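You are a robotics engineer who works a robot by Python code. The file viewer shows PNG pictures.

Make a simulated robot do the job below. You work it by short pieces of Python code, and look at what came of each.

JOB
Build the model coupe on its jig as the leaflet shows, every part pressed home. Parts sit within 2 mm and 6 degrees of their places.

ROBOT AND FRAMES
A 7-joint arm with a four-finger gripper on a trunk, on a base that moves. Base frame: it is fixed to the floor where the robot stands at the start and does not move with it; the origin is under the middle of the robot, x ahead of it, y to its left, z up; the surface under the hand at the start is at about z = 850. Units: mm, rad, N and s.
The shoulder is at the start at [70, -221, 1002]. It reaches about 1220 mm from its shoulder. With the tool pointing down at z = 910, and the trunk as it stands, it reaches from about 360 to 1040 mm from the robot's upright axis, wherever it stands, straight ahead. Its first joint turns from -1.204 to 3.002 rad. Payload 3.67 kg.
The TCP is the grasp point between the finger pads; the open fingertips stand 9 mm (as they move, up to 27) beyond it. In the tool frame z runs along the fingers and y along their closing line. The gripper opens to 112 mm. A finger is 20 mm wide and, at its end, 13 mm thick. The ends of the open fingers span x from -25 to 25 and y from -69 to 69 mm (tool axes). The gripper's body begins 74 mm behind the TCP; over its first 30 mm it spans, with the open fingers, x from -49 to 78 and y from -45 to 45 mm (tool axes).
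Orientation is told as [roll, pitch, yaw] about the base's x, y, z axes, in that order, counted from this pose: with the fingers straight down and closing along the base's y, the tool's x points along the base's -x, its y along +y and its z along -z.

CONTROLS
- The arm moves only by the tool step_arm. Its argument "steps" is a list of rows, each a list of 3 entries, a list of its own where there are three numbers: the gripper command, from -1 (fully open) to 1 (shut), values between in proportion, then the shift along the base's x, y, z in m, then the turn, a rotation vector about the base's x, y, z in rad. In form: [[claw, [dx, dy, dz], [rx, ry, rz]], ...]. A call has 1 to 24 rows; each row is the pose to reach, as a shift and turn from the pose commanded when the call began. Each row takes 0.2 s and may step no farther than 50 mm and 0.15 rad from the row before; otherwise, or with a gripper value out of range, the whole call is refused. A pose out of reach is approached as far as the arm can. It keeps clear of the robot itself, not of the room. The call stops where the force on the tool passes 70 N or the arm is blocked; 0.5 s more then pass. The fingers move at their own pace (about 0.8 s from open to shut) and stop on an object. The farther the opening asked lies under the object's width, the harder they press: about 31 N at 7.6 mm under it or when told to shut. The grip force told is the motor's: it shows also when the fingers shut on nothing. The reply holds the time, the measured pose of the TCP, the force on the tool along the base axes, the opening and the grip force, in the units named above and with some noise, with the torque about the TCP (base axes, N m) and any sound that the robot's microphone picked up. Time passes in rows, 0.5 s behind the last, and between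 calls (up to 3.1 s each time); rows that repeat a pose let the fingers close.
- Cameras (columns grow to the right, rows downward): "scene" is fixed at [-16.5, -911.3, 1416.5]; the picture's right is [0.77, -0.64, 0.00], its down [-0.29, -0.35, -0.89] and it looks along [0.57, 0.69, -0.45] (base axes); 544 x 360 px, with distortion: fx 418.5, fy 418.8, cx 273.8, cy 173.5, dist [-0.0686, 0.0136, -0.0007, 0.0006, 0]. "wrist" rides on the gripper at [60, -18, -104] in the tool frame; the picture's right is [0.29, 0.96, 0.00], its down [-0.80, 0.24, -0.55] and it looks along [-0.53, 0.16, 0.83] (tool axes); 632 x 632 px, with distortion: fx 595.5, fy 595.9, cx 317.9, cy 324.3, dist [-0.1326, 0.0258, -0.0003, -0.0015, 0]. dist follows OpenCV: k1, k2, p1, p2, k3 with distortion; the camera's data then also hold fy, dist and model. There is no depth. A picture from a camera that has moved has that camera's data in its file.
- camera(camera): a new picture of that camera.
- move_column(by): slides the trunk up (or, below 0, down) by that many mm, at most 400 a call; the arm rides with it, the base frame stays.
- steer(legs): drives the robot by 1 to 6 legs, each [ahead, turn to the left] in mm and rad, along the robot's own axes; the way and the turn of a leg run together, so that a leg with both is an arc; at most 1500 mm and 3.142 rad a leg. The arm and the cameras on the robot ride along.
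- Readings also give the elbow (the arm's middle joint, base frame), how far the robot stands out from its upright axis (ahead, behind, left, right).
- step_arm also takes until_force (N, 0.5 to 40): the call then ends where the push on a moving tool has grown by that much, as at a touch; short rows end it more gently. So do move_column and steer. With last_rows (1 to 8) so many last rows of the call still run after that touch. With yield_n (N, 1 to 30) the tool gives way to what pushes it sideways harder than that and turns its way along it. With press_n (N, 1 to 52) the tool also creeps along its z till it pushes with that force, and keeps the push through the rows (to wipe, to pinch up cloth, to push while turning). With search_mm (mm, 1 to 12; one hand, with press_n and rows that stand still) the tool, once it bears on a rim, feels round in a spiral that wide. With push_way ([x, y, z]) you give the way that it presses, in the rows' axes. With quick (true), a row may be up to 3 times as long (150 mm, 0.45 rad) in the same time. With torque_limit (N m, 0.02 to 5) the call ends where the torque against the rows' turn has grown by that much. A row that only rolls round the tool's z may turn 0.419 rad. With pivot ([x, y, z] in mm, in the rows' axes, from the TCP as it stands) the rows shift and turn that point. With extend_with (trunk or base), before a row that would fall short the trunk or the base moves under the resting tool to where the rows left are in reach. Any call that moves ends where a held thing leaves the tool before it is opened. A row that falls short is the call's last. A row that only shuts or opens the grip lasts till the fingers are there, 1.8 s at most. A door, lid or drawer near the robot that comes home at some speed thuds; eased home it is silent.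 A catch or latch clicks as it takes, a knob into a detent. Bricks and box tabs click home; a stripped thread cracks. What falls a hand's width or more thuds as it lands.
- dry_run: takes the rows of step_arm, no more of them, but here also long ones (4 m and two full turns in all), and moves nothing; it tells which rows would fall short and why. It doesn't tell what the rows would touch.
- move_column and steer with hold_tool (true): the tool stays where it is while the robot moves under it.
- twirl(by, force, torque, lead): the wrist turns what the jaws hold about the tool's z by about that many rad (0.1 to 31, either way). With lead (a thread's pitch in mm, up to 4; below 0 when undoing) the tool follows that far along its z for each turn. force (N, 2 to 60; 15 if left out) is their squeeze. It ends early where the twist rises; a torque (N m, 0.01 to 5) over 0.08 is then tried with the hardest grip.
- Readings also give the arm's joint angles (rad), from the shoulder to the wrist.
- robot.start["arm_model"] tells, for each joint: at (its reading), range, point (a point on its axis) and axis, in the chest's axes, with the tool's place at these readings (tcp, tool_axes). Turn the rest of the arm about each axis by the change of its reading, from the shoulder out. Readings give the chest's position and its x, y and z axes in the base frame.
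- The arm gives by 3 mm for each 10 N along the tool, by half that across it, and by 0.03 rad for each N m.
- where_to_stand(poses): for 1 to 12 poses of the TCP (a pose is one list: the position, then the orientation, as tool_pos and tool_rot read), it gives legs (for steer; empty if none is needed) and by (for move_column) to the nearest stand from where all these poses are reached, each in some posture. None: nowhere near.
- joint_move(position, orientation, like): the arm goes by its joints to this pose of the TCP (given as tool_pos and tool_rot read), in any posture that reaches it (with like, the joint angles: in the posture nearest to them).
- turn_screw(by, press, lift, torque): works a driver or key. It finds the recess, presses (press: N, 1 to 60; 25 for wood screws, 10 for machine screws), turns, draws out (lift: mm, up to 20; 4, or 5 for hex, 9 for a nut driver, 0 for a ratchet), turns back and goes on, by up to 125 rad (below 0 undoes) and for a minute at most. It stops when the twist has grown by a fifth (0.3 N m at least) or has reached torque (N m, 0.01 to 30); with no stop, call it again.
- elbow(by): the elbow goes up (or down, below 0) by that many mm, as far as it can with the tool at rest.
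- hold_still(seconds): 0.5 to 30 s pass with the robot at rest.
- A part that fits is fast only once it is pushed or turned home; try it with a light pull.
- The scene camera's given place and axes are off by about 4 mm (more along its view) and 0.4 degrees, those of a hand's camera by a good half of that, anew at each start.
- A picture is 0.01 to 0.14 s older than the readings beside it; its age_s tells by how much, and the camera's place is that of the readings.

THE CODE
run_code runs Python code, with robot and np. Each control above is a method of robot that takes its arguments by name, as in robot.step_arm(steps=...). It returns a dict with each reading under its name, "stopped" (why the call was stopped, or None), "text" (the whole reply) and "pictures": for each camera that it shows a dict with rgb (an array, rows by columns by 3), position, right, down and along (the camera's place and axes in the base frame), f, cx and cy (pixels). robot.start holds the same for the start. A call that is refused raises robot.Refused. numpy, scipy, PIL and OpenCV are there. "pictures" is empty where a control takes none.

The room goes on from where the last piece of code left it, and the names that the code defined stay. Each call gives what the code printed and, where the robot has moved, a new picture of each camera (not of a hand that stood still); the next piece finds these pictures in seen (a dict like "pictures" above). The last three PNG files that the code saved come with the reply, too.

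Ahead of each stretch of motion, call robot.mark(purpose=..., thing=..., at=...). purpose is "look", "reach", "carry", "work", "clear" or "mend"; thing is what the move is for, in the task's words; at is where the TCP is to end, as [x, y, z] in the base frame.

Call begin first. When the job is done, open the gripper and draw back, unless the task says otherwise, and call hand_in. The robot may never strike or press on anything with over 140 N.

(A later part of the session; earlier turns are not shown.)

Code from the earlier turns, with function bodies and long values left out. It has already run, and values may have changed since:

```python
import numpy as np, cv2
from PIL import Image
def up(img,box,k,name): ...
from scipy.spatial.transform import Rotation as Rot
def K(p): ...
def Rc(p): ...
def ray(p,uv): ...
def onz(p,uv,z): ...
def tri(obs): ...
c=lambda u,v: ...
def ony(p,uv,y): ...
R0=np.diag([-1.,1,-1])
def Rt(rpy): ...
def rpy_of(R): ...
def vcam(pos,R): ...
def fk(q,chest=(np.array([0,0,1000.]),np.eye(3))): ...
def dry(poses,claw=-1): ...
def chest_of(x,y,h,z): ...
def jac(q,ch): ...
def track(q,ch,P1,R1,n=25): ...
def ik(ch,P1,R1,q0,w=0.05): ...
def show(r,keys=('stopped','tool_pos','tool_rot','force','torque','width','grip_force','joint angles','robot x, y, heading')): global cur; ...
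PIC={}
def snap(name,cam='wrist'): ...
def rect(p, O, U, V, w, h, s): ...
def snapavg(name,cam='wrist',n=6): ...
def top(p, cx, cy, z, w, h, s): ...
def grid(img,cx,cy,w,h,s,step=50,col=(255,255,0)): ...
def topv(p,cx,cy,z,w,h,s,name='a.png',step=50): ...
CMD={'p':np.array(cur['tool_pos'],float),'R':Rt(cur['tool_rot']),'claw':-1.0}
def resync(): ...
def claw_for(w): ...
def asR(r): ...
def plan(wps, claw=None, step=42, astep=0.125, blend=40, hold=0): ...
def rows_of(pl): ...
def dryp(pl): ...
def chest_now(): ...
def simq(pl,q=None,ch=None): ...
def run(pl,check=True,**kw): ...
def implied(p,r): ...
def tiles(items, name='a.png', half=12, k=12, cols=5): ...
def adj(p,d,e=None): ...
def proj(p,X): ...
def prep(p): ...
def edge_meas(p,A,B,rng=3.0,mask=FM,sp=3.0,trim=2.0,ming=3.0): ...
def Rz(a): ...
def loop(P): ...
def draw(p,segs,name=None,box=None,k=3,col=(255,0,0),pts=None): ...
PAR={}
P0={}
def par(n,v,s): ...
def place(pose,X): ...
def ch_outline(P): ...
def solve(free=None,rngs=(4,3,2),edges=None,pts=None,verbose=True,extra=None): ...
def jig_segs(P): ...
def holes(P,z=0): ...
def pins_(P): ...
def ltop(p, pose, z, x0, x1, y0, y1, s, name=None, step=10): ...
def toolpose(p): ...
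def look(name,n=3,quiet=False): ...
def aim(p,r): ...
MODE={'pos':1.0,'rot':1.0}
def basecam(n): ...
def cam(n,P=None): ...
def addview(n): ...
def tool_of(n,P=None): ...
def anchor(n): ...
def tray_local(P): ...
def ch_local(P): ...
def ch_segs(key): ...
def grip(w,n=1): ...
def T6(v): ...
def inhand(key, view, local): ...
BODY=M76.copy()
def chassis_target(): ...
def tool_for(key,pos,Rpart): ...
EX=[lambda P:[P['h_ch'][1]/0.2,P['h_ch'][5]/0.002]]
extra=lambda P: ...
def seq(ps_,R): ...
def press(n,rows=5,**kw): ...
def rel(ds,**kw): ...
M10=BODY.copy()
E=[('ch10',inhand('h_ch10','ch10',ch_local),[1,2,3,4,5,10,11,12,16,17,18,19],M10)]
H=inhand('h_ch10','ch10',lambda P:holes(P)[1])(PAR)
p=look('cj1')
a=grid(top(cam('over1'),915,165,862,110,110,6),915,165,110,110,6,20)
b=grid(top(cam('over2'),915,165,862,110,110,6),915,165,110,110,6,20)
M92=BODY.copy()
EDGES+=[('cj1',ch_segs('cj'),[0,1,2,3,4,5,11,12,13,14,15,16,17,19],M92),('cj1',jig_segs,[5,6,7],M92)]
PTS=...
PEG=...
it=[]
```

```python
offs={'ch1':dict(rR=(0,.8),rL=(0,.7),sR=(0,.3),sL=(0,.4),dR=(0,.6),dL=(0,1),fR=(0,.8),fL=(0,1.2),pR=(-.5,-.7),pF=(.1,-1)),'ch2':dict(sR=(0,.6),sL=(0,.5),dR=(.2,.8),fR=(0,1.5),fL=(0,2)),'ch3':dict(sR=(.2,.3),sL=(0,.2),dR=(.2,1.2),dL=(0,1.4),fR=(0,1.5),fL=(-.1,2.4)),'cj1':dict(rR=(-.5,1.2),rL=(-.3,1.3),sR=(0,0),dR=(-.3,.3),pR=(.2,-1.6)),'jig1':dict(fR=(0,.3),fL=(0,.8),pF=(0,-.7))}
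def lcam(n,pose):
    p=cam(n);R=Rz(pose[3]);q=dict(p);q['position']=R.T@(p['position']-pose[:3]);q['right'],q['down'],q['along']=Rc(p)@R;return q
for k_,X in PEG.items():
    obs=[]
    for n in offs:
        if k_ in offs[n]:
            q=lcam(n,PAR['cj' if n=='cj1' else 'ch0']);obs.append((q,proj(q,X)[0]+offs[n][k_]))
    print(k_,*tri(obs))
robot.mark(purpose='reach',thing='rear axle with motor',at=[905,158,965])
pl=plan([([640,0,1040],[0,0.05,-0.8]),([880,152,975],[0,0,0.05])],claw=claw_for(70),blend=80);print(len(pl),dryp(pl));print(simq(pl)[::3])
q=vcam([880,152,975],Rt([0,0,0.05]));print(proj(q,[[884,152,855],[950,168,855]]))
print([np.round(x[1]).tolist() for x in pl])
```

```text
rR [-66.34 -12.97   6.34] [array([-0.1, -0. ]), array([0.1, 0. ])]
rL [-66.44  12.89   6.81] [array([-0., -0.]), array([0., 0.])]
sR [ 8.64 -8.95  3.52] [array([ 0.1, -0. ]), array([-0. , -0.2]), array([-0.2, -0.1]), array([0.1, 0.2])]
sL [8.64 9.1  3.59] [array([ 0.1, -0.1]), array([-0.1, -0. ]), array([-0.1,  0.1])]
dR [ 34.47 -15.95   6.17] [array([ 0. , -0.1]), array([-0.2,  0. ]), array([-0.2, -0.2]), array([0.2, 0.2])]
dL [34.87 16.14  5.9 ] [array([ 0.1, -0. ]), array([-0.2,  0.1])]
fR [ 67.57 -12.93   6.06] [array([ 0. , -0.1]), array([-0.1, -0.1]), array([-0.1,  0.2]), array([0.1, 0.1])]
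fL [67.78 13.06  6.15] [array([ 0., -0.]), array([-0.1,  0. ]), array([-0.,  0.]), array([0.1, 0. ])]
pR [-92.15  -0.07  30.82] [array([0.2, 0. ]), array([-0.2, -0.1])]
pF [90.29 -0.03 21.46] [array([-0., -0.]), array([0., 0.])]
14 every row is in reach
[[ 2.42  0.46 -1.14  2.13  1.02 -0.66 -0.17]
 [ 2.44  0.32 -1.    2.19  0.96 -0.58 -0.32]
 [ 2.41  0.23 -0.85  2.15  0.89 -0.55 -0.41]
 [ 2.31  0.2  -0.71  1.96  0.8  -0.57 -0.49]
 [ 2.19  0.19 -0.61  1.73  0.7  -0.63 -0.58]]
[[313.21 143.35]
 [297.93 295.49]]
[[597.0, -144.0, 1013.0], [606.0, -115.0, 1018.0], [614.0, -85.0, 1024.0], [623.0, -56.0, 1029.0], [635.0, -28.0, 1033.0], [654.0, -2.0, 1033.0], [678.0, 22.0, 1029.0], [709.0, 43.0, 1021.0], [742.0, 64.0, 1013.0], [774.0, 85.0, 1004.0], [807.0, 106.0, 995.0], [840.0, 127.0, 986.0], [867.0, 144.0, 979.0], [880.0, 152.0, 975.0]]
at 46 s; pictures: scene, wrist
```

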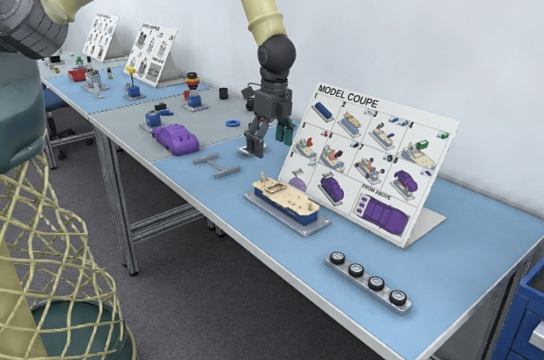

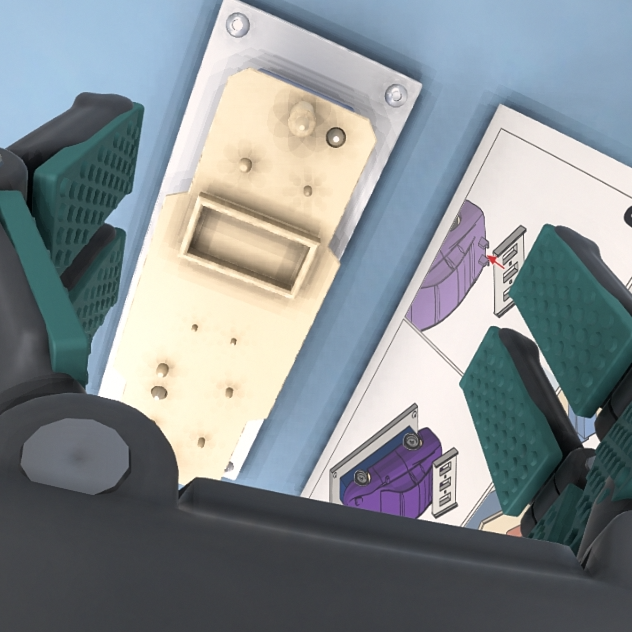

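```python
run(plan([([640,0,1040],[0,0.05,-0.8]),([870,125,955],[0,0,0.24])],claw=claw_for(70),blend=80))
p=look('mo1')
up(p['rgb'],(220,190,450,420),6,'a.png')
```

```text
stopped: None; tool_pos: [873.0, 127.7, 951.3]; tool_rot: [-0.001, 0.006, 0.239]; force: [0.3, 0.0, -0.1]; torque: [0.0, -0.03, 0.0]; width: 70.2; grip_force: 0.1; joint angles: [2.175, 0.26, -0.571, 1.703, 0.62, -0.583, -0.782]; robot x, y, heading: [-3.7, 325.7, 0.532]
  >> joints allow a turn about the tool's z of: [4.189, -3.491]
  err vs cmd [ 3.   2.7 -3.7] [-2.4  5.6 -1. ] mrad
mo1 cam-implied tool [871.59 128.42 951.92] [-0.0008, 0.0027, 0.239] - cmd [ 1.59  3.42 -3.08] [-1.4  2.4 -1. ] - reading [-1.41  0.72  0.62]
at 49 s; pictures: scene, wrist, a.png
```

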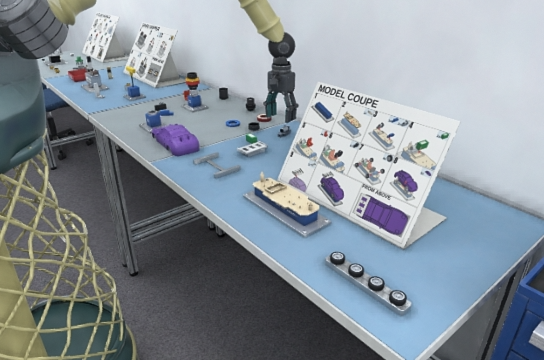

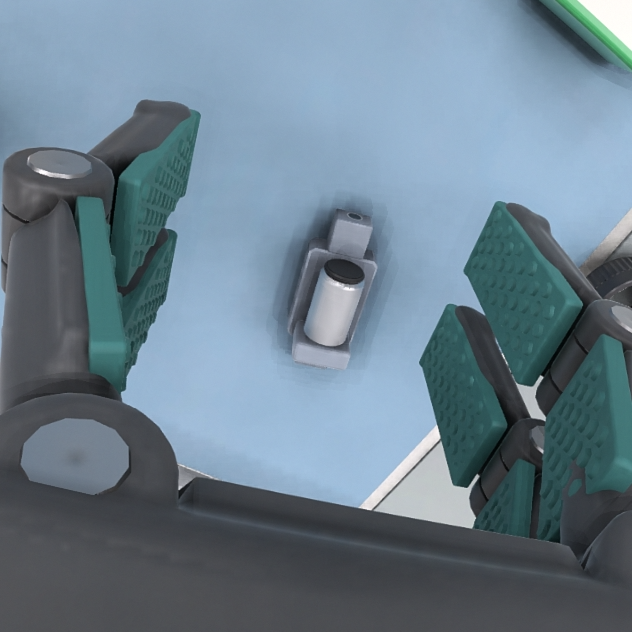

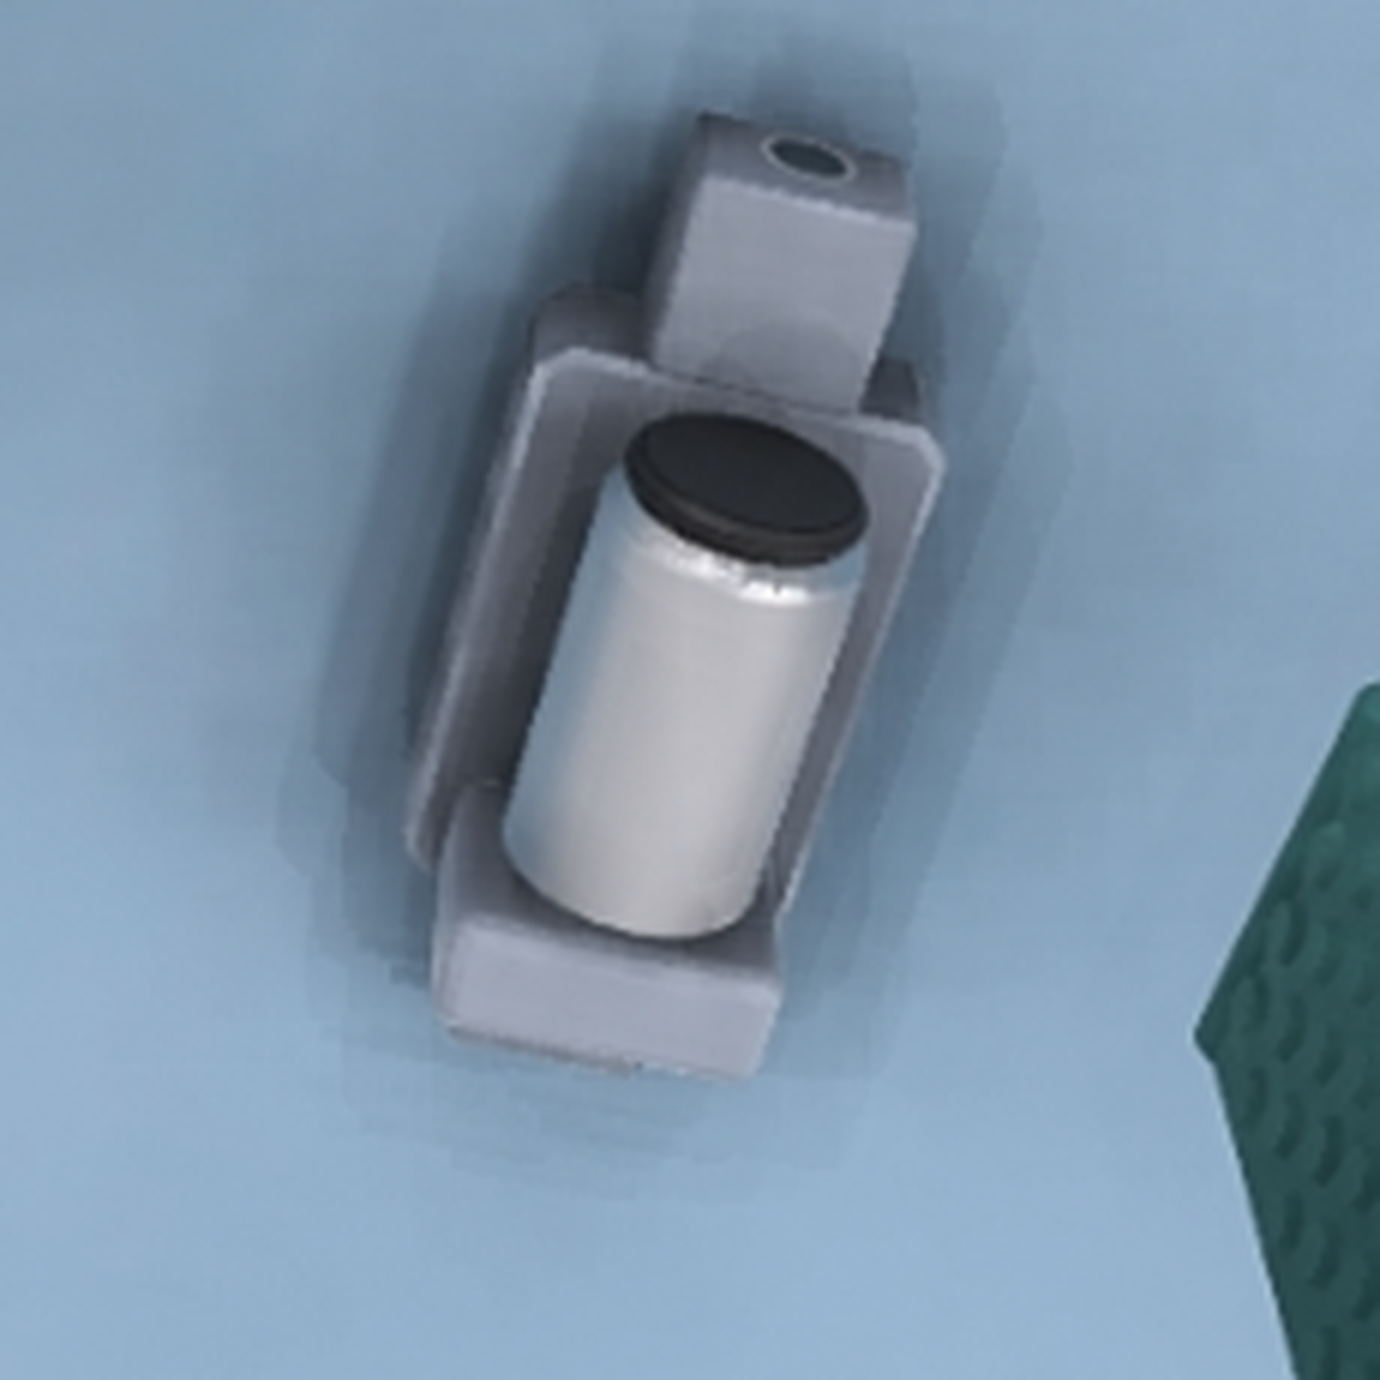

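```python
ZT=849.4
z6=lambda u,v:np.array([220+(u+.5)/6-.5,190+(v+.5)/6-.5])
c_=cam('mo1')
b0,b1=onz(c_,z6(703,113),ZT),onz(c_,z6(905,158),ZT);print(b0,b1,np.linalg.norm(b0-b1))
for z in (10,11,12,13): print(z,onz(c_,z6(708,176),ZT+z),onz(c_,z6(917,224),ZT+z))
for z in (12,):
    for uv in [(573,347),(537,376),(922,428),(946,466),(405,838),(585,283),(540,312)]: print(uv,onz(c_,z6(*uv),ZT+z),onz(c_,z6(*uv),ZT))
for z in (26,28,30,32): print(z,[onz(c_,z6(*uv),ZT+z) for uv in [(466,922),(783,988),(752,1078),(446,1020)]],onz(c_,z6(470,783),ZT+12))
```

```text
[888.   143.56 849.4 ] [884.12 156.07 849.4 ] 13.095707100436794
10 [887.95 143.57 859.4 ] [884.19 156.09 859.4 ]
11 [887.6  143.33 860.4 ] [883.86 155.78 860.4 ]
12 [887.24 143.08 861.4 ] [883.52 155.47 861.4 ]
13 [886.89 142.83 862.4 ] [883.19 155.16 862.4 ]
(573, 347) [901.02 141.82 861.4 ] [906.08 144.69 849.4 ]
(537, 376) [903.83 140.9  861.4 ] [909.06 143.72 849.4 ]
(922, 428) [894.86 163.21 861.4 ] [899.54 167.38 849.4 ]
(946, 466) [896.32 165.95 861.4 ] [901.09 170.29 849.4 ]
(405, 838) [937.74 150.28 861.4 ] [945.03 153.66 849.4 ]
(585, 283) [896.96 140.29 861.4 ] [901.77 143.08 849.4 ]
(540, 312) [900.   138.91 861.4 ] [905.   141.61 849.4 ]
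26 [array([932.85, 152.66, 875.4 ]), array([927.14, 172.51, 875.4 ]), array([934.24, 174.6 , 875.4 ]), array([940.16, 155.28, 875.4 ])] [931.77 151.87 861.4 ]
28 [array([931.59, 152.02, 877.4 ]), array([925.95, 171.66, 877.4 ]), array([932.97, 173.72, 877.4 ]), array([938.82, 154.62, 877.4 ])] [931.77 151.87 861.4 ]
30 [array([930.34, 151.39, 879.4 ]), array([924.75, 170.81, 879.4 ]), array([931.7 , 172.85, 879.4 ]), array([937.49, 153.96, 879.4 ])] [931.77 151.87 861.4 ]
32 [array([929.08, 150.75, 881.4 ]), array([923.56, 169.96, 881.4 ]), array([930.43, 171.98, 881.4 ]), array([936.15, 153.3 , 881.4 ])] [931.77 151.87 861.4 ]
at 49 s; pictures: none, as the robot has not moved
```

```python
def toolcam(): return adj(vcam([0,0,0],np.eye(3)),PAR['mount'])
tc=toolcam()
for w,uvs in [(111.7,[(595,252),(553,318),(531,354),(499,411)]),(93.9,[(551,226),(512,295),(494,328),(462,386)]),(70.2,[(498,202),(464,270),(447,305),(419,363),(527,385),(456,486)])]:
    print(w,[ony(tc,uv,w/2).round(1).tolist() for uv in uvs])
print([ony(tc,uv,-35.1).round(1).tolist() for uv in [(200,114),(187,195),(176,232),(165,305)]])
def box_segs(x0,x1,y0,y1,z): return loop(np.array([[x1,y1,z],[x1,y0,z],[x0,y0,z],[x0,y1,z]],float))  # 0:+X end,1:-Y side,2:-X end,3:+Y side
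def circ(c,u,v,r,n=16,a0=0,a1=2*np.pi):
    a=np.linspace(a0,a1,n+1);P=np.array(c,float)+r*(np.cos(a)[:,None]*np.array(u,float)+np.sin(a)[:,None]*np.array(v,float));return [(P[i],P[i+1]) for i in range(n)]
par('mos',[34.5,6.5,10,20.5,13,15,23,10,28,5,2.5],[2,1,1,2,1,3,3,1,2,1,1])
def mo_local(P):
    L,w,h,Lb,wb,g0,g1,wg,hg,zh,rh=P['mos'];A=lambda *a:np.array(a,float)
    S=[(A(-L,w,h),A(-L,-w,h)),(A(-L,-w,h),A(-Lb,-w,h)),(A(-L,w,h),A(-Lb,w,h)),(A(-L,w,0),A(-L,-w,0)),   #0-3 near stub
       (A(L,w,h),A(L,-w,h)),(A(L,-w,h),A(g1,-w,h)),(A(L,w,h),A(g1,w,h)),                      #4-6 far stub
       (A(-Lb+2,-wb,h),A(Lb-2,-wb,h)),(A(-Lb+2,wb,h),A(Lb-2,wb,h)),                              #7,8 base sides (top)
       (A(-Lb,-wb+2,h),A(-Lb,-w,h)),(A(-Lb,wb-2,h),A(-Lb,w,h)),                                  #9,10 base near end
       (A(-Lb+2,-wb,0),A(Lb-2,-wb,0)),(A(-Lb+2,wb,0),A(Lb-2,wb,0))]                              #11,12 base sides (bottom)
    S+=box_segs(g0,g1,-wg,wg,hg)                                                                #13-16 gearbox top
    S+=circ([-L,0,zh],[0,1,0],[0,0,1],rh,8)                                                    #17-24 wheel hole
    return S
def onbench(key,local): return lambda P: place(P[key],np.array(local(P)))
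yaw=np.radians(16.2);par('mo0',[*((b0+b1)[:2]/2+34.5*np.array([np.cos(yaw),np.sin(yaw)])),ZT,yaw],[3,3,.7,.05])
a=draw(cam('mo1'),onbench('mo0',mo_local)(PAR),box=(270,195,400,380),k=6)
b=draw(cam('over2'),onbench('mo0',mo_local)(PAR),box=(135,80,200,173),k=12)
Image.fromarray(np.hstack([a,b[:1110]])).save('a.png')
```

```text
111.7 [[24.3, 55.8, 8.9], [5.3, 55.8, 10.1], [-6.0, 55.8, 10.2], [-24.5, 55.8, 9.1]]
93.9 [[24.7, 47.0, 16.0], [4.9, 47.0, 17.0], [-5.3, 47.0, 17.0], [-25.0, 47.0, 17.0]]
70.2 [[24.5, 35.1, 22.0], [5.2, 35.1, 22.9], [-5.5, 35.1, 22.9], [-24.9, 35.1, 22.8], [8.6, 35.1, -26.1], [-21.2, 35.1, -24.1]]
[[23.6, -35.1, 24.2], [1.7, -35.1, 30.3], [-4.9, -35.1, 22.5], [-29.6, -35.1, 27.6]]
at 49 s; pictures: a.png
```

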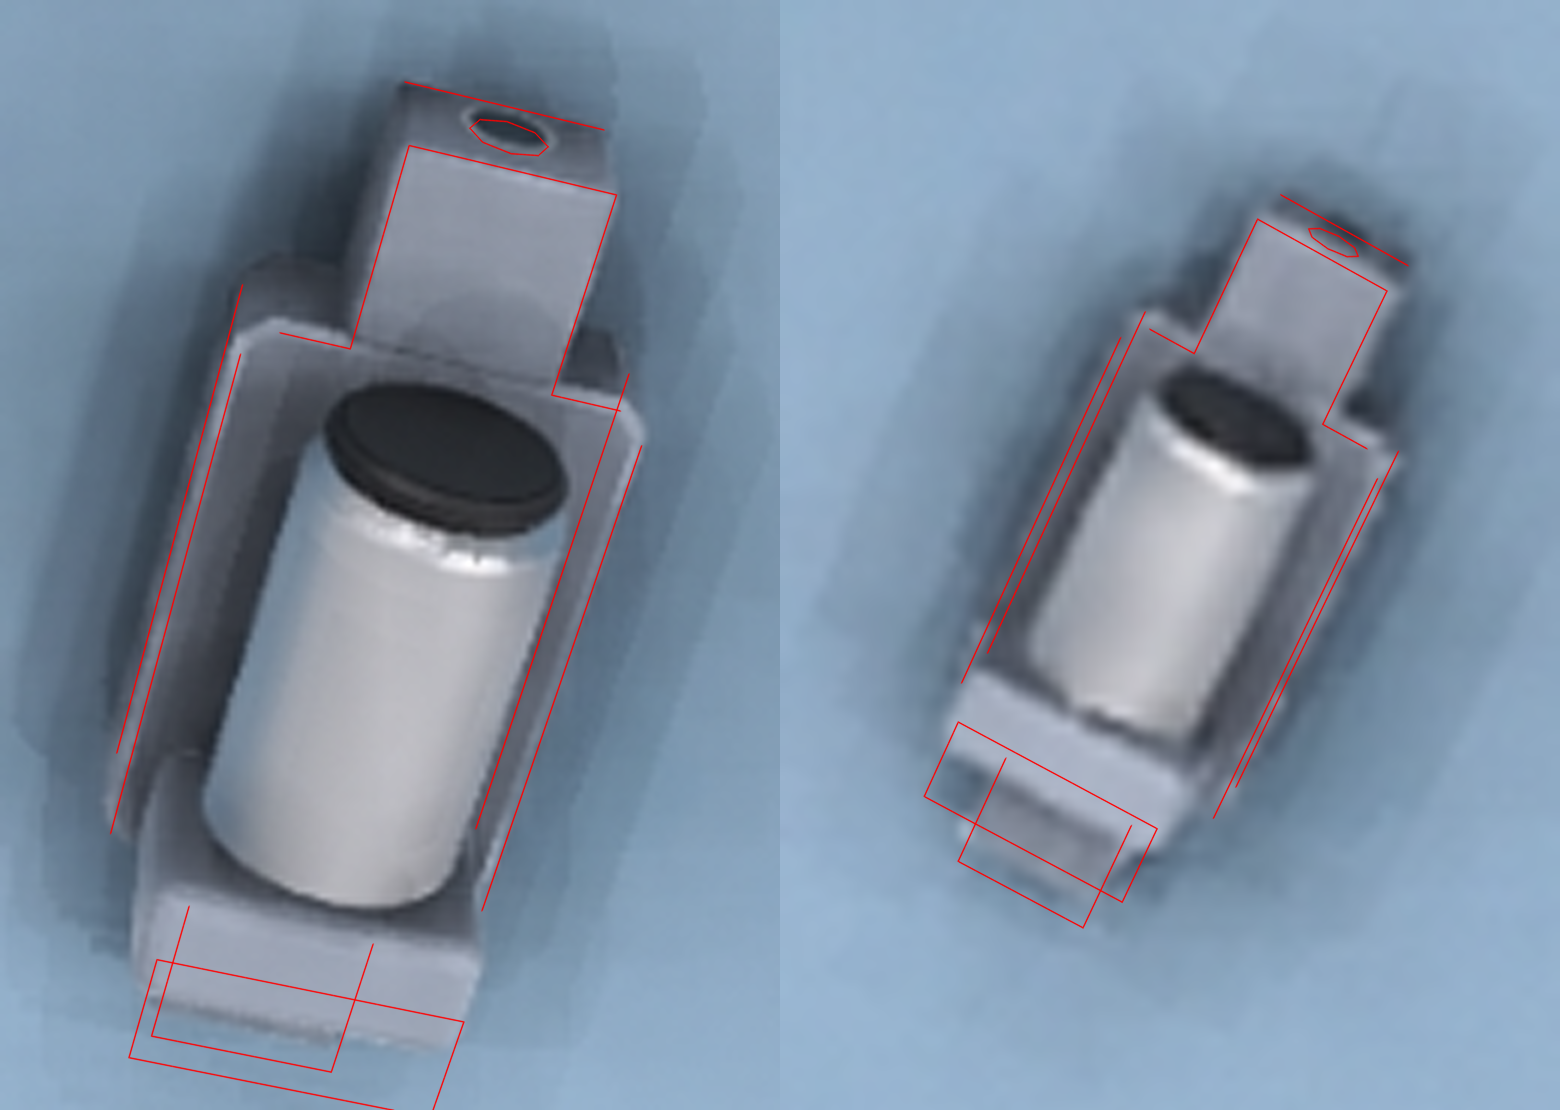

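```python
PAR['mos'][:]=[33.3,6.7,10,20,13.3,11,19,10,28,5,2.3];P0['mos']=PAR['mos'].copy()
PAR['mo0'][:2]=(b0+b1)[:2]/2+33.3*np.array([np.cos(yaw),np.sin(yaw)]);P0['mo0']=PAR['mo0'].copy()
def tipz(w): return float(np.interp(w,[0,20,40,55,70.2,93.9,111.7],[26.5,27,26.5,25,22.8,16.9,9.5]))
def grasp_pose(pose,ahead,z,dyaw=-np.pi/2):
    yw=pose[3]+dyaw;return np.array([pose[0]-ahead*np.cos(yw),pose[1]-ahead*np.sin(yw),z]),[0,0,yw]
anchor('mo1')
gp,gr=grasp_pose(PAR['mo0'],15,908)
run(plan([aim(gp+[0,0,22],gr),aim(gp,gr)],claw=claw_for(82),step=30,astep=0.14,blend=15,hold=1))
p=look('mo2')
_=draw(cam('mo2'),onbench('mo0',mo_local)(PAR),'a.png',box=(140,180,500,420),k=4)
```

```text
anchor mo1 [872.65 127.88 951.46] [-0.0009, 0.0043, 0.239] off [ 2.65  2.88 -3.54]
stopped: None; tool_pos: [912.8, 171.4, 908.4]; tool_rot: [-0.001, -0.001, -1.289]; force: [0.1, -0.9, -0.6]; torque: [0.01, 0.0, -0.03]; width: 82.2; grip_force: 0.0; joint angles: [1.925, 0.051, -0.744, 1.571, 1.059, -0.791, 0.574]; robot x, y, heading: [-3.7, 325.7, 0.533]
  >> joints allow a turn about the tool's z of: [2.443, -5.061]
  err vs cmd [ 1.6   0.77 -3.14] [-3.1  4.7 -1.9] mrad
mo2 cam-implied tool [911.47 173.89 907.42] [-0.0025, -0.0028, -1.2894] - cmd [ 0.26  3.26 -4.12] [-5.3  5.7 -2.4] - reading [-1.33  2.49 -0.98]
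at 52 s; pictures: scene, wrist, a.png
```

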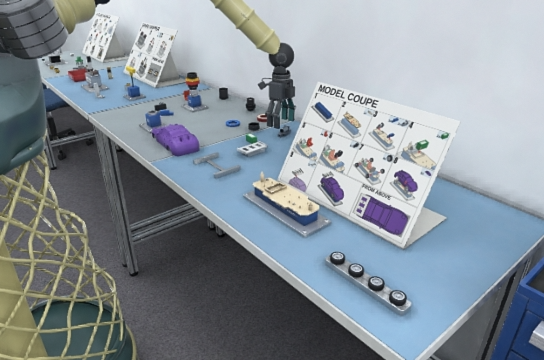

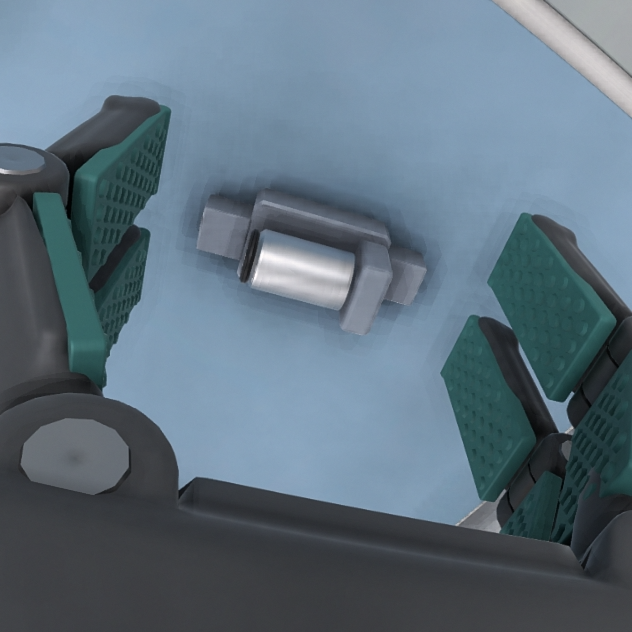

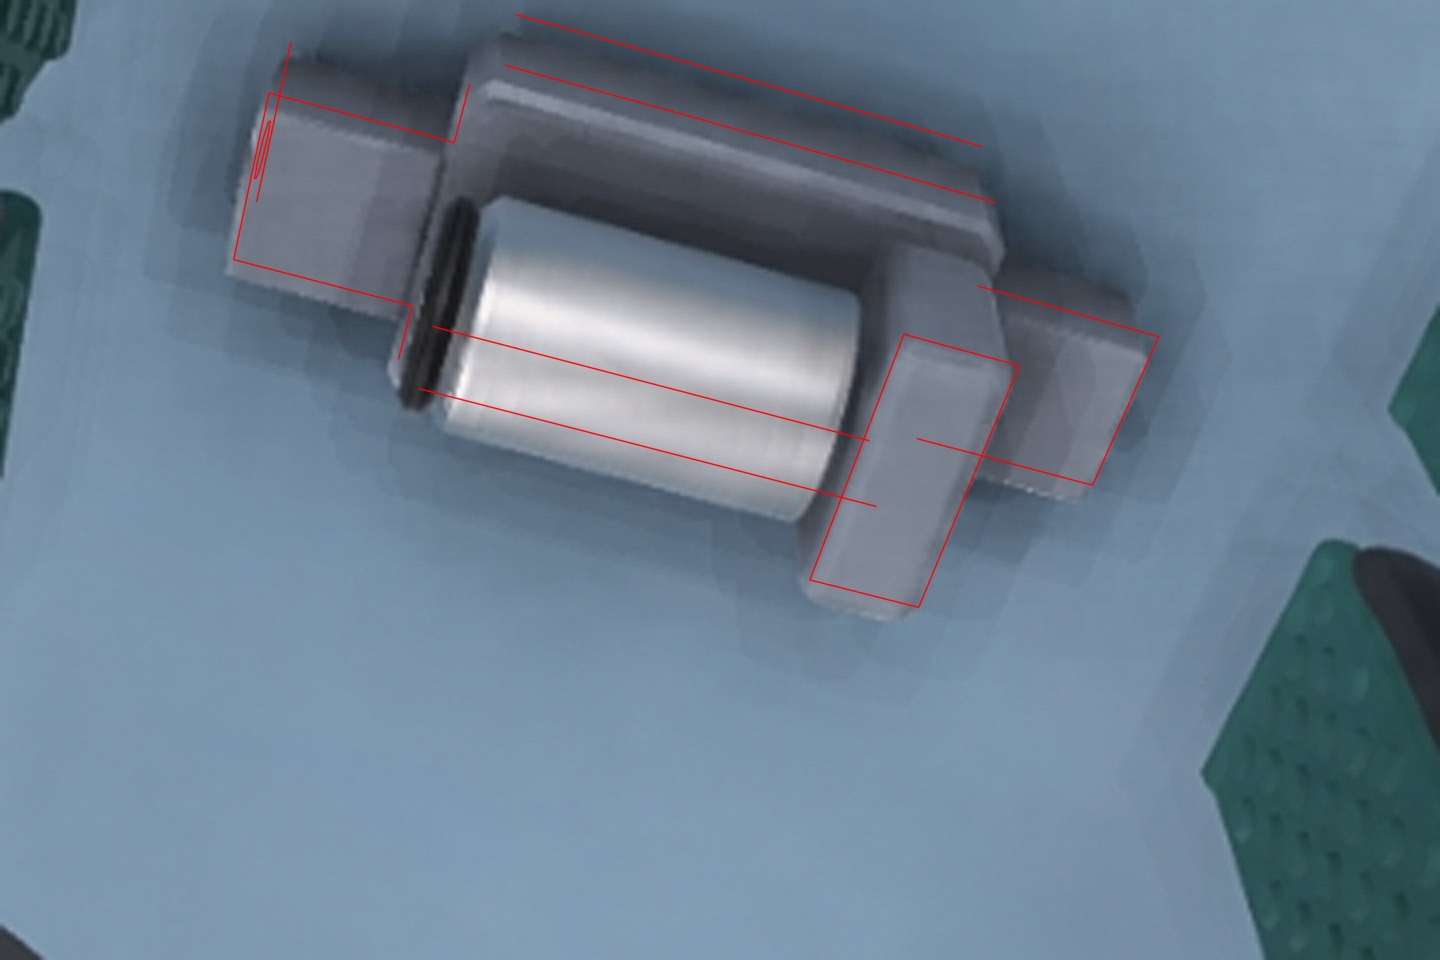

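```python
z4=lambda u,v:np.array([140+(u+.5)/4-.5,180+(v+.5)/4-.5])
def mop(key,sx,sy,sz): return lambda P: place(P[key],[sx*P['mos'][0],sy*P['mos'][1],sz*P['mos'][2]])
Q=[('mo2',mop('mo0',-1,1,1),z4(262,107),.6),('mo2',mop('mo0',-1,-1,1),z4(226,273),.6),('mo2',mop('mo0',1,1,1),z4(1148,355),.6),('mo2',mop('mo0',1,-1,1),z4(1080,502),.6),('mo2',mop('mo0',-1,1,0),z4(281,60),.8),('mo2',mop('mo0',1,1,0),z4(1130,295),.8),
   ('mo1',mop('mo0',-1,-1,1),z6(706,174),.6),('mo1',mop('mo0',-1,1,1),z6(917,222),.6),('mo1',mop('mo0',-1,-1,0),z6(703,113),.8),('mo1',mop('mo0',-1,1,0),z6(905,158),.8)]
f=onbench('mo0',mo_local)
solve(free=['mo0','mos','e_mo1','e_mo2'],rngs=(1,),edges=[],pts=Q,verbose=2)
E=[('mo1',f,[0,2,8,9,10,11]+list(range(17,25)),BODY,0.5),('mo2',f,[0,1,4,5,8,12,13,14],BODY)]
solve(free=['mo0','mos','e_mo1','e_mo2'],rngs=(3,2),edges=E,pts=Q,verbose=2)
_=draw(cam('mo2'),f(PAR),'a.png',box=(140,180,500,350),k=4)
_=draw(cam('mo1'),f(PAR),'b.png',box=(270,195,400,380),k=6)
anchor('mo2')
```

```text
edges []
pts [('mo2', [-0.2, 0.3]), ('mo2', [-0.1, -0.1]), ('mo2', [-0.1, -0.0]), ('mo2', [0.3, -0.2]), ('mo2', [0.5, -0.6]), ('mo2', [-0.3, 0.2]), ('mo1', [-0.1, -0.4]), ('mo1', [0.1, 0.3]), ('mo1', [-0.3, -0.4]), ('mo1', [0.1, 0.5])]
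mo0 [917.9948, 158.2722, 849.8973, 0.2768] +- [0.466, 0.418, 0.593, 0.003]
mos [33.25, 6.65, 9.67, 20.0, 13.3, 11.0, 19.0, 10.0, 28.0, 5.0, 2.3] +- [0.165, 0.079, 0.335, 2.0, 1.0, 3.0, 3.0, 1.0, 2.0, 1.0, 1.0]
e_mo1 [-0.35, -0.12, -0.04, -0.14, 0.44, 0.02] +- [0.411, 0.408, 0.494, 1.139, 1.144, 1.196]
e_mo2 [0.14, -0.42, -0.02, -0.45, -0.16, -0.03] +- [0.42, 0.4, 0.489, 1.158, 1.166, 1.195]
edges [('mo1', 87, 0.66), ('mo2', 148, 0.49)]
pts [('mo2', [-0.6, -0.6]), ('mo2', [-0.9, 0.2]), ('mo2', [0.4, -0.2]), ('mo2', [0.3, 0.6]), ('mo2', [-0.1, -0.9]), ('mo2', [0.3, 0.7]), ('mo1', [-0.4, -0.5]), ('mo1', [0.5, 0.4]), ('mo1', [-0.5, -0.0]), ('mo1', [0.6, 1.1])]
mo0 [918.0195, 158.596, 850.2594, 0.2753] +- [0.457, 0.406, 0.586, 0.002]
mos [33.24, 6.8, 9.18, 20.01, 13.07, 11.0, 19.04, 9.79, 27.48, 3.67, 1.7] +- [0.14, 0.055, 0.205, 0.145, 0.076, 3.0, 0.377, 0.781, 1.243, 0.392, 0.276]
e_mo1 [-0.14, 0.08, -0.69, 0.14, 0.34, -0.12] +- [0.403, 0.395, 0.476, 1.133, 1.123, 1.142]
e_mo2 [0.32, -0.7, 0.8, -1.12, -0.5, 0.09] +- [0.417, 0.393, 0.455, 1.148, 1.16, 1.116]
anchor mo2 [912.65 172.44 907.03] [-0.0017, -0.0007, -1.2889] off [ 1.45  1.81 -4.52]
at 52 s; pictures: a.png, b.png
```

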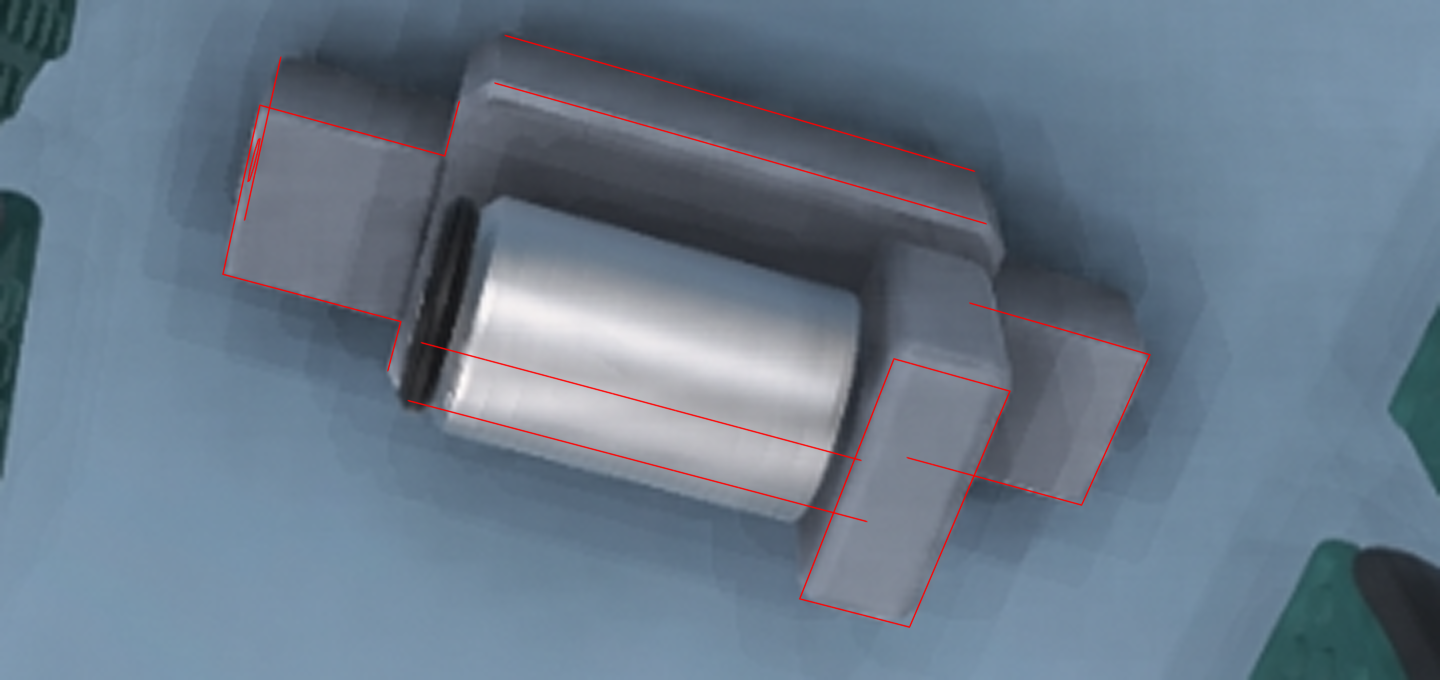

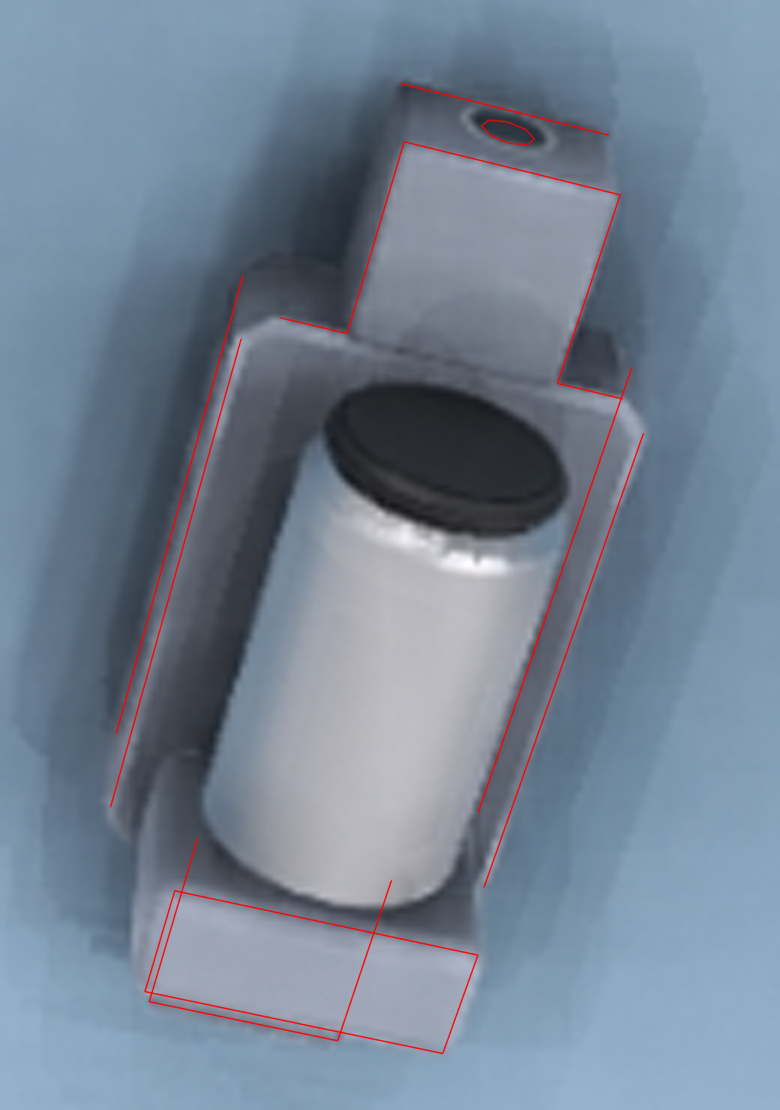

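```python
gp,gr=grasp_pose(PAR['mo0'],15,PAR['mo0'][2]+1.5+tipz(66.5))
robot.mark(purpose='reach',thing='rear axle with motor',at=gp.round(1).tolist())
run(plan([aim(gp,gr)],claw=claw_for(76),step=14,hold=1))
p=look('mo3')
E=[('mo3',f,[0,1,4,5,8,12,14],BODY)]
solve(free=['e_mo3'],rngs=(8,4,2),edges=E,pts=[]);anchor('mo3');print(gp,PAR['e_mo3'])
_=draw(cam('mo3'),f(PAR),'a.png',box=(140,220,500,420),k=4)
```

```text
stopped: None; tool_pos: [913.7, 172.2, 877.9]; tool_rot: [0.003, 0.004, -1.299]; force: [0.9, 0.3, 0.2]; torque: [-0.01, 0.0, 0.02]; width: 76.4; grip_force: 0.1; joint angles: [1.878, 0.066, -0.724, 1.545, 1.098, -0.77, 0.56]; robot x, y, heading: [-3.7, 325.7, 0.533]
  >> joints allow a turn about the tool's z of: [2.443, -5.061]
  err vs cmd [ 1.21  0.98 -1.71] [ 1.6  3.7 -5.3] mrad
mo3 cam-implied tool [912.51 173.8  876.9 ] [0.0026, 0.0025, -1.2973] - cmd [ 0.02  2.58 -2.71] [ 0.   3.7 -3.6] - reading [-1.19  1.6  -1.  ]
edges [('mo3', 156, 0.54)]
anchor mo3 [913.41 172.38 877.73] [0.0033, 0.0041, -1.2986] off [ 0.92  1.16 -1.88]
[913.94 173.03 875.09] [-0.15  0.29  0.04 -0.71 -0.33 -0.75]
at 53 s; pictures: scene, wrist, a.png
```

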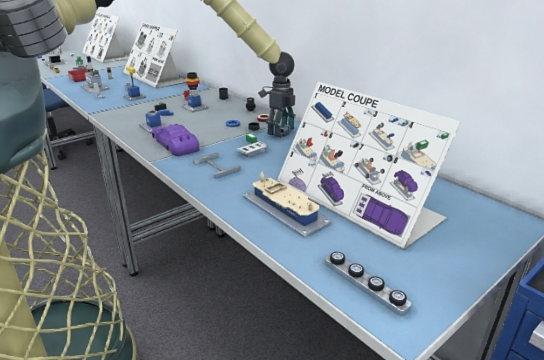

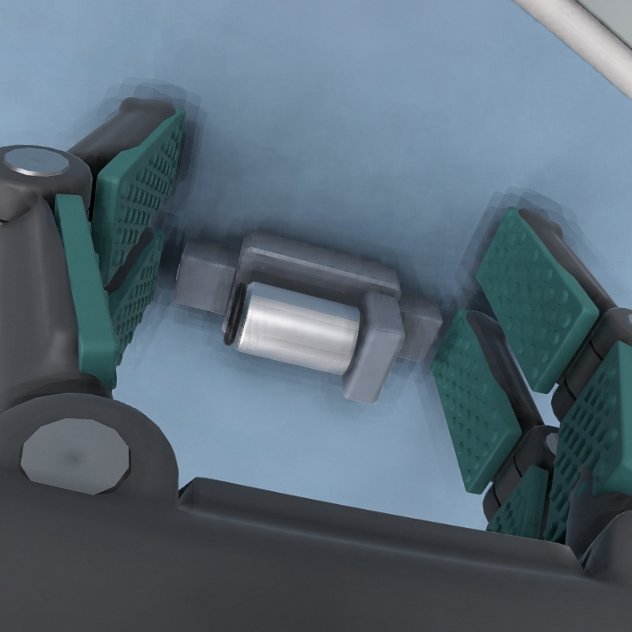

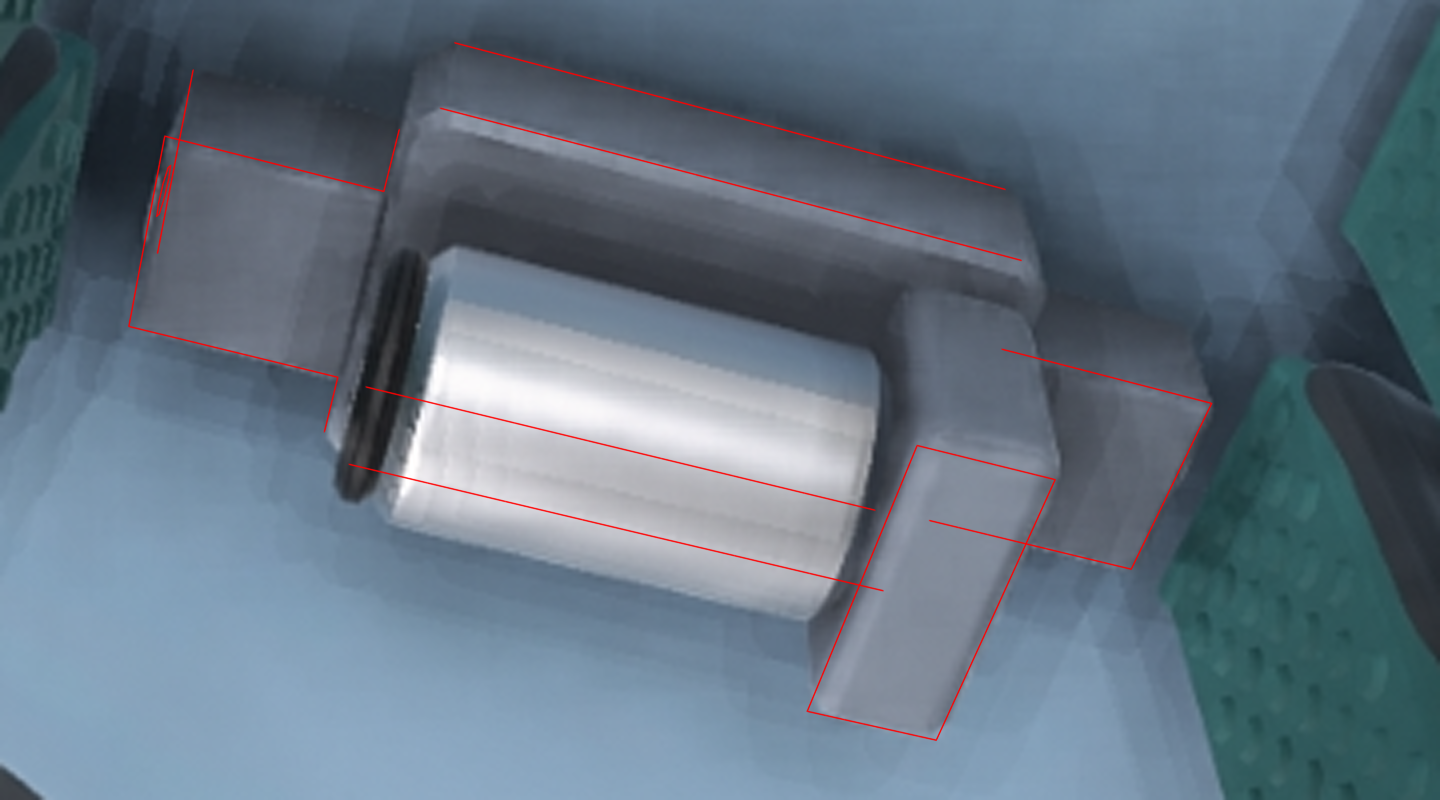

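```python
run(plan([aim(gp,gr)],step=14))
grip(56)
p=look('mo4')
par('h_mo',[15,0,-25,0,0,np.pi/2],[3,3,3,.03,.01,.03])
MM=BODY.copy()
fh=lambda n: inhand('h_mo',n,mo_local)
E=[('mo4',fh('mo4'),[1,5,8,12,14,4,0],MM)]
solve(free=['h_mo'],rngs=(8,4,2),edges=E,pts=[]);print(np.round(PAR['h_mo'],4).tolist())
_=draw(cam('mo4'),fh('mo4')(PAR),'a.png',box=(140,220,500,420),k=4)
```

```text
stopped: None; tool_pos: [913.7, 174.3, 875.2]; tool_rot: [-0.004, -0.001, -1.289]; force: [-0.2, 0.0, -0.1]; torque: [-0.01, 0.01, -0.02]; width: 76.4; grip_force: 0.1; joint angles: [1.871, 0.063, -0.726, 1.538, 1.091, -0.773, 0.565]; robot x, y, heading: [-3.7, 325.7, 0.533]
  >> joints allow a turn about the tool's z of: [2.443, -5.061]
  err vs cmd [ 0.68  2.43 -1.77] [-0.3  7.   1.5] mrad
stopped: None; tool_pos: [913.2, 173.9, 875.7]; tool_rot: [-0.004, -0.001, -1.289]; force: [0.3, 0.4, 1.2]; torque: [-0.02, 0.01, 0.03]; width: 68.2; grip_force: 30.8; joint angles: [1.873, 0.065, -0.724, 1.539, 1.091, -0.771, 0.564]; robot x, y, heading: [-3.7, 325.7, 0.533]
  >> mean force: [0.4, -0.22, 0.08] | joints allow a turn about the tool's z of: [2.443, -5.061]
mo4 cam-implied tool [911.66 173.44 875.25] [-0.0056, -0.0008, -1.2883] - cmd [-1.36  1.57 -1.72] [-0.6  8.6  2.3] - reading [-1.54 -0.46 -0.45]
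edges [('mo4', 160, 0.37)]
h_mo [15.93, -0.63, -24.53, -0.03, -0.01, 1.57] +- [0.113, 0.048, 0.161, 0.004, 0.007, 0.005]
[15.9283, -0.6298, -24.5331, -0.0281, -0.0063, 1.5728]
at 54 s; pictures: scene, wrist, a.png
```

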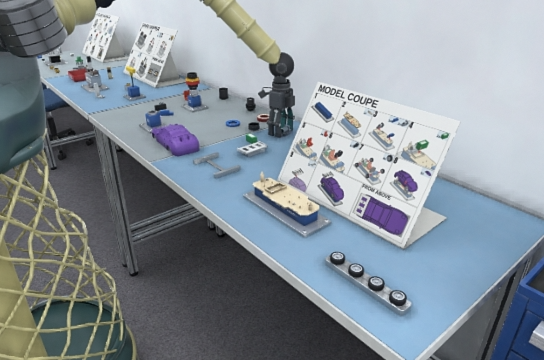

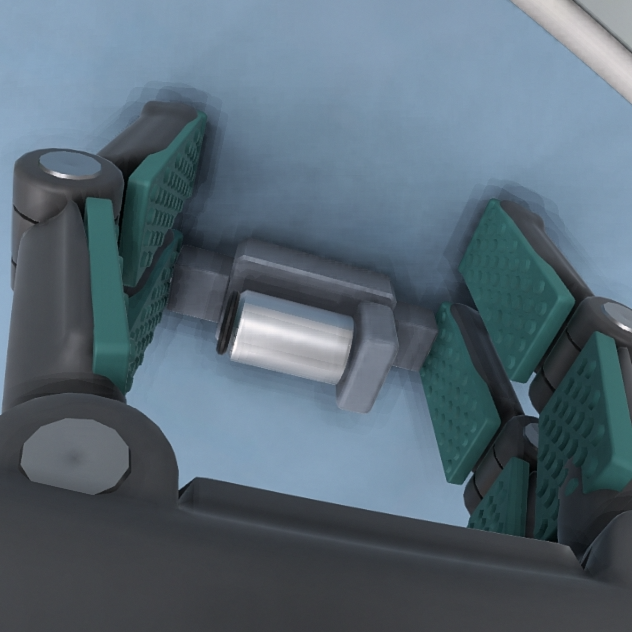

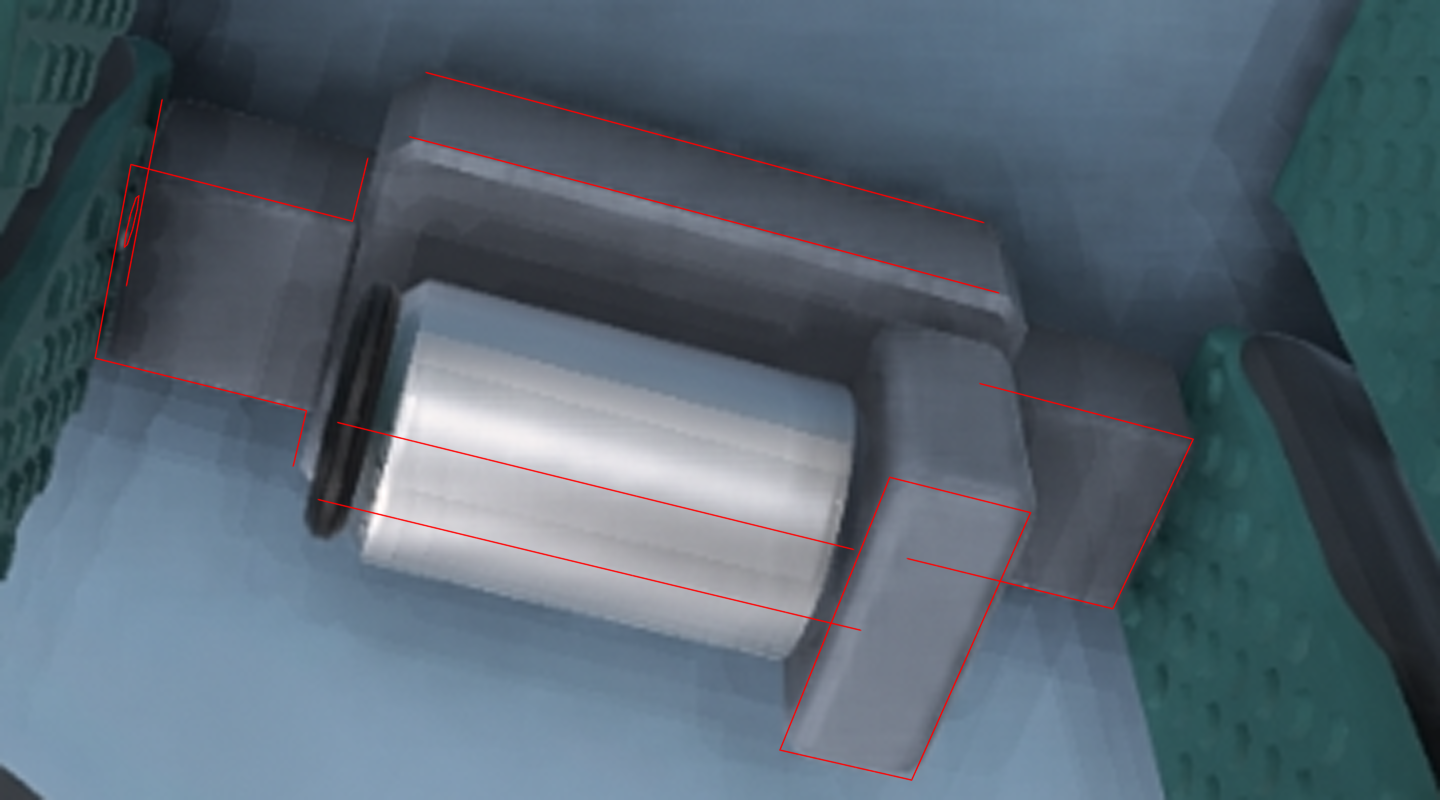

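```python
def flat_in_hand(view,yaw_part):
    Pt,Rt_=tool_of(view);U=Rt_@R0.T;return Rot.from_matrix(U.T@Rz(yaw_part)).as_euler('xyz')
e_=flat_in_hand('mo4',PAR['mo0'][3]);print(e_)
par('h_mo',[16,0,-25.3,e_[0],e_[1],np.pi/2],[3,.15,.4,.003,.003,.03])
E=[('mo4',fh('mo4'),[1,5,8,12,4],MM)]
solve(free=['h_mo'],rngs=(4,2),edges=E,pts=[]);print(np.round(PAR['h_mo'],4).tolist())
_=draw(cam('mo4'),fh('mo4')(PAR),'a.png',box=(140,220,500,420),k=4)
def seat_pose(X,Y=0,Z=0): return place(PAR['cj'],[X,Y,Z]),Rz(PAR['cj'][3]+np.pi/2)
pos,Rp=seat_pose(-66.4);Pt,Rt_=tool_for('h_mo',pos,Rp);print(Pt,np.round(rpy_of(Rt_),4).tolist())
anchor('mo4')
pl=plan([(CMD['p']+[-10,-5,85],CMD['R']),aim([640,-10,985],Rt_),aim(Pt+[0,0,62],Rt_),aim(Pt+[0,0,30],Rt_)],step=42,blend=40,hold=2);print(len(pl),dryp(pl));print([np.round(x[1]).tolist() for x in pl])
```

```text
[ 0.   -0.    1.56]
edges [('mo4', 136, 0.5)]
h_mo [15.89, -0.32, -24.88, -0.0, -0.0, 1.57] +- [0.141, 0.101, 0.226, 0.003, 0.003, 0.003]
[15.8946, -0.324, -24.8845, -0.0035, -0.0043, 1.5715]
[ 580.8  -150.38  915.29] [-0.0043, 0.0035, -1.5694]
anchor mo4 [912.82 173.78 875.59] [-0.0048, -0.0009, -1.2886] off [-0.2   1.92 -1.38]
18 every row is in reach
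[[910.0, 171.0, 899.0], [905.0, 167.0, 937.0], [887.0, 156.0, 960.0], [857.0, 135.0, 966.0], [824.0, 113.0, 969.0], [791.0, 91.0, 972.0], [758.0, 68.0, 975.0], [725.0, 46.0, 978.0], [692.0, 23.0, 982.0], [660.0, 0.0, 984.0], [635.0, -29.0, 985.0], [618.0, -64.0, 984.0], [603.0, -101.0, 981.0], [587.0, -138.0, 979.0], [581.0, -152.0, 963.0], [581.0, -152.0, 947.0], [581.0, -152.0, 947.0], [581.0, -152.0, 947.0]]
at 54 s; pictures: scene, wrist, a.png
```

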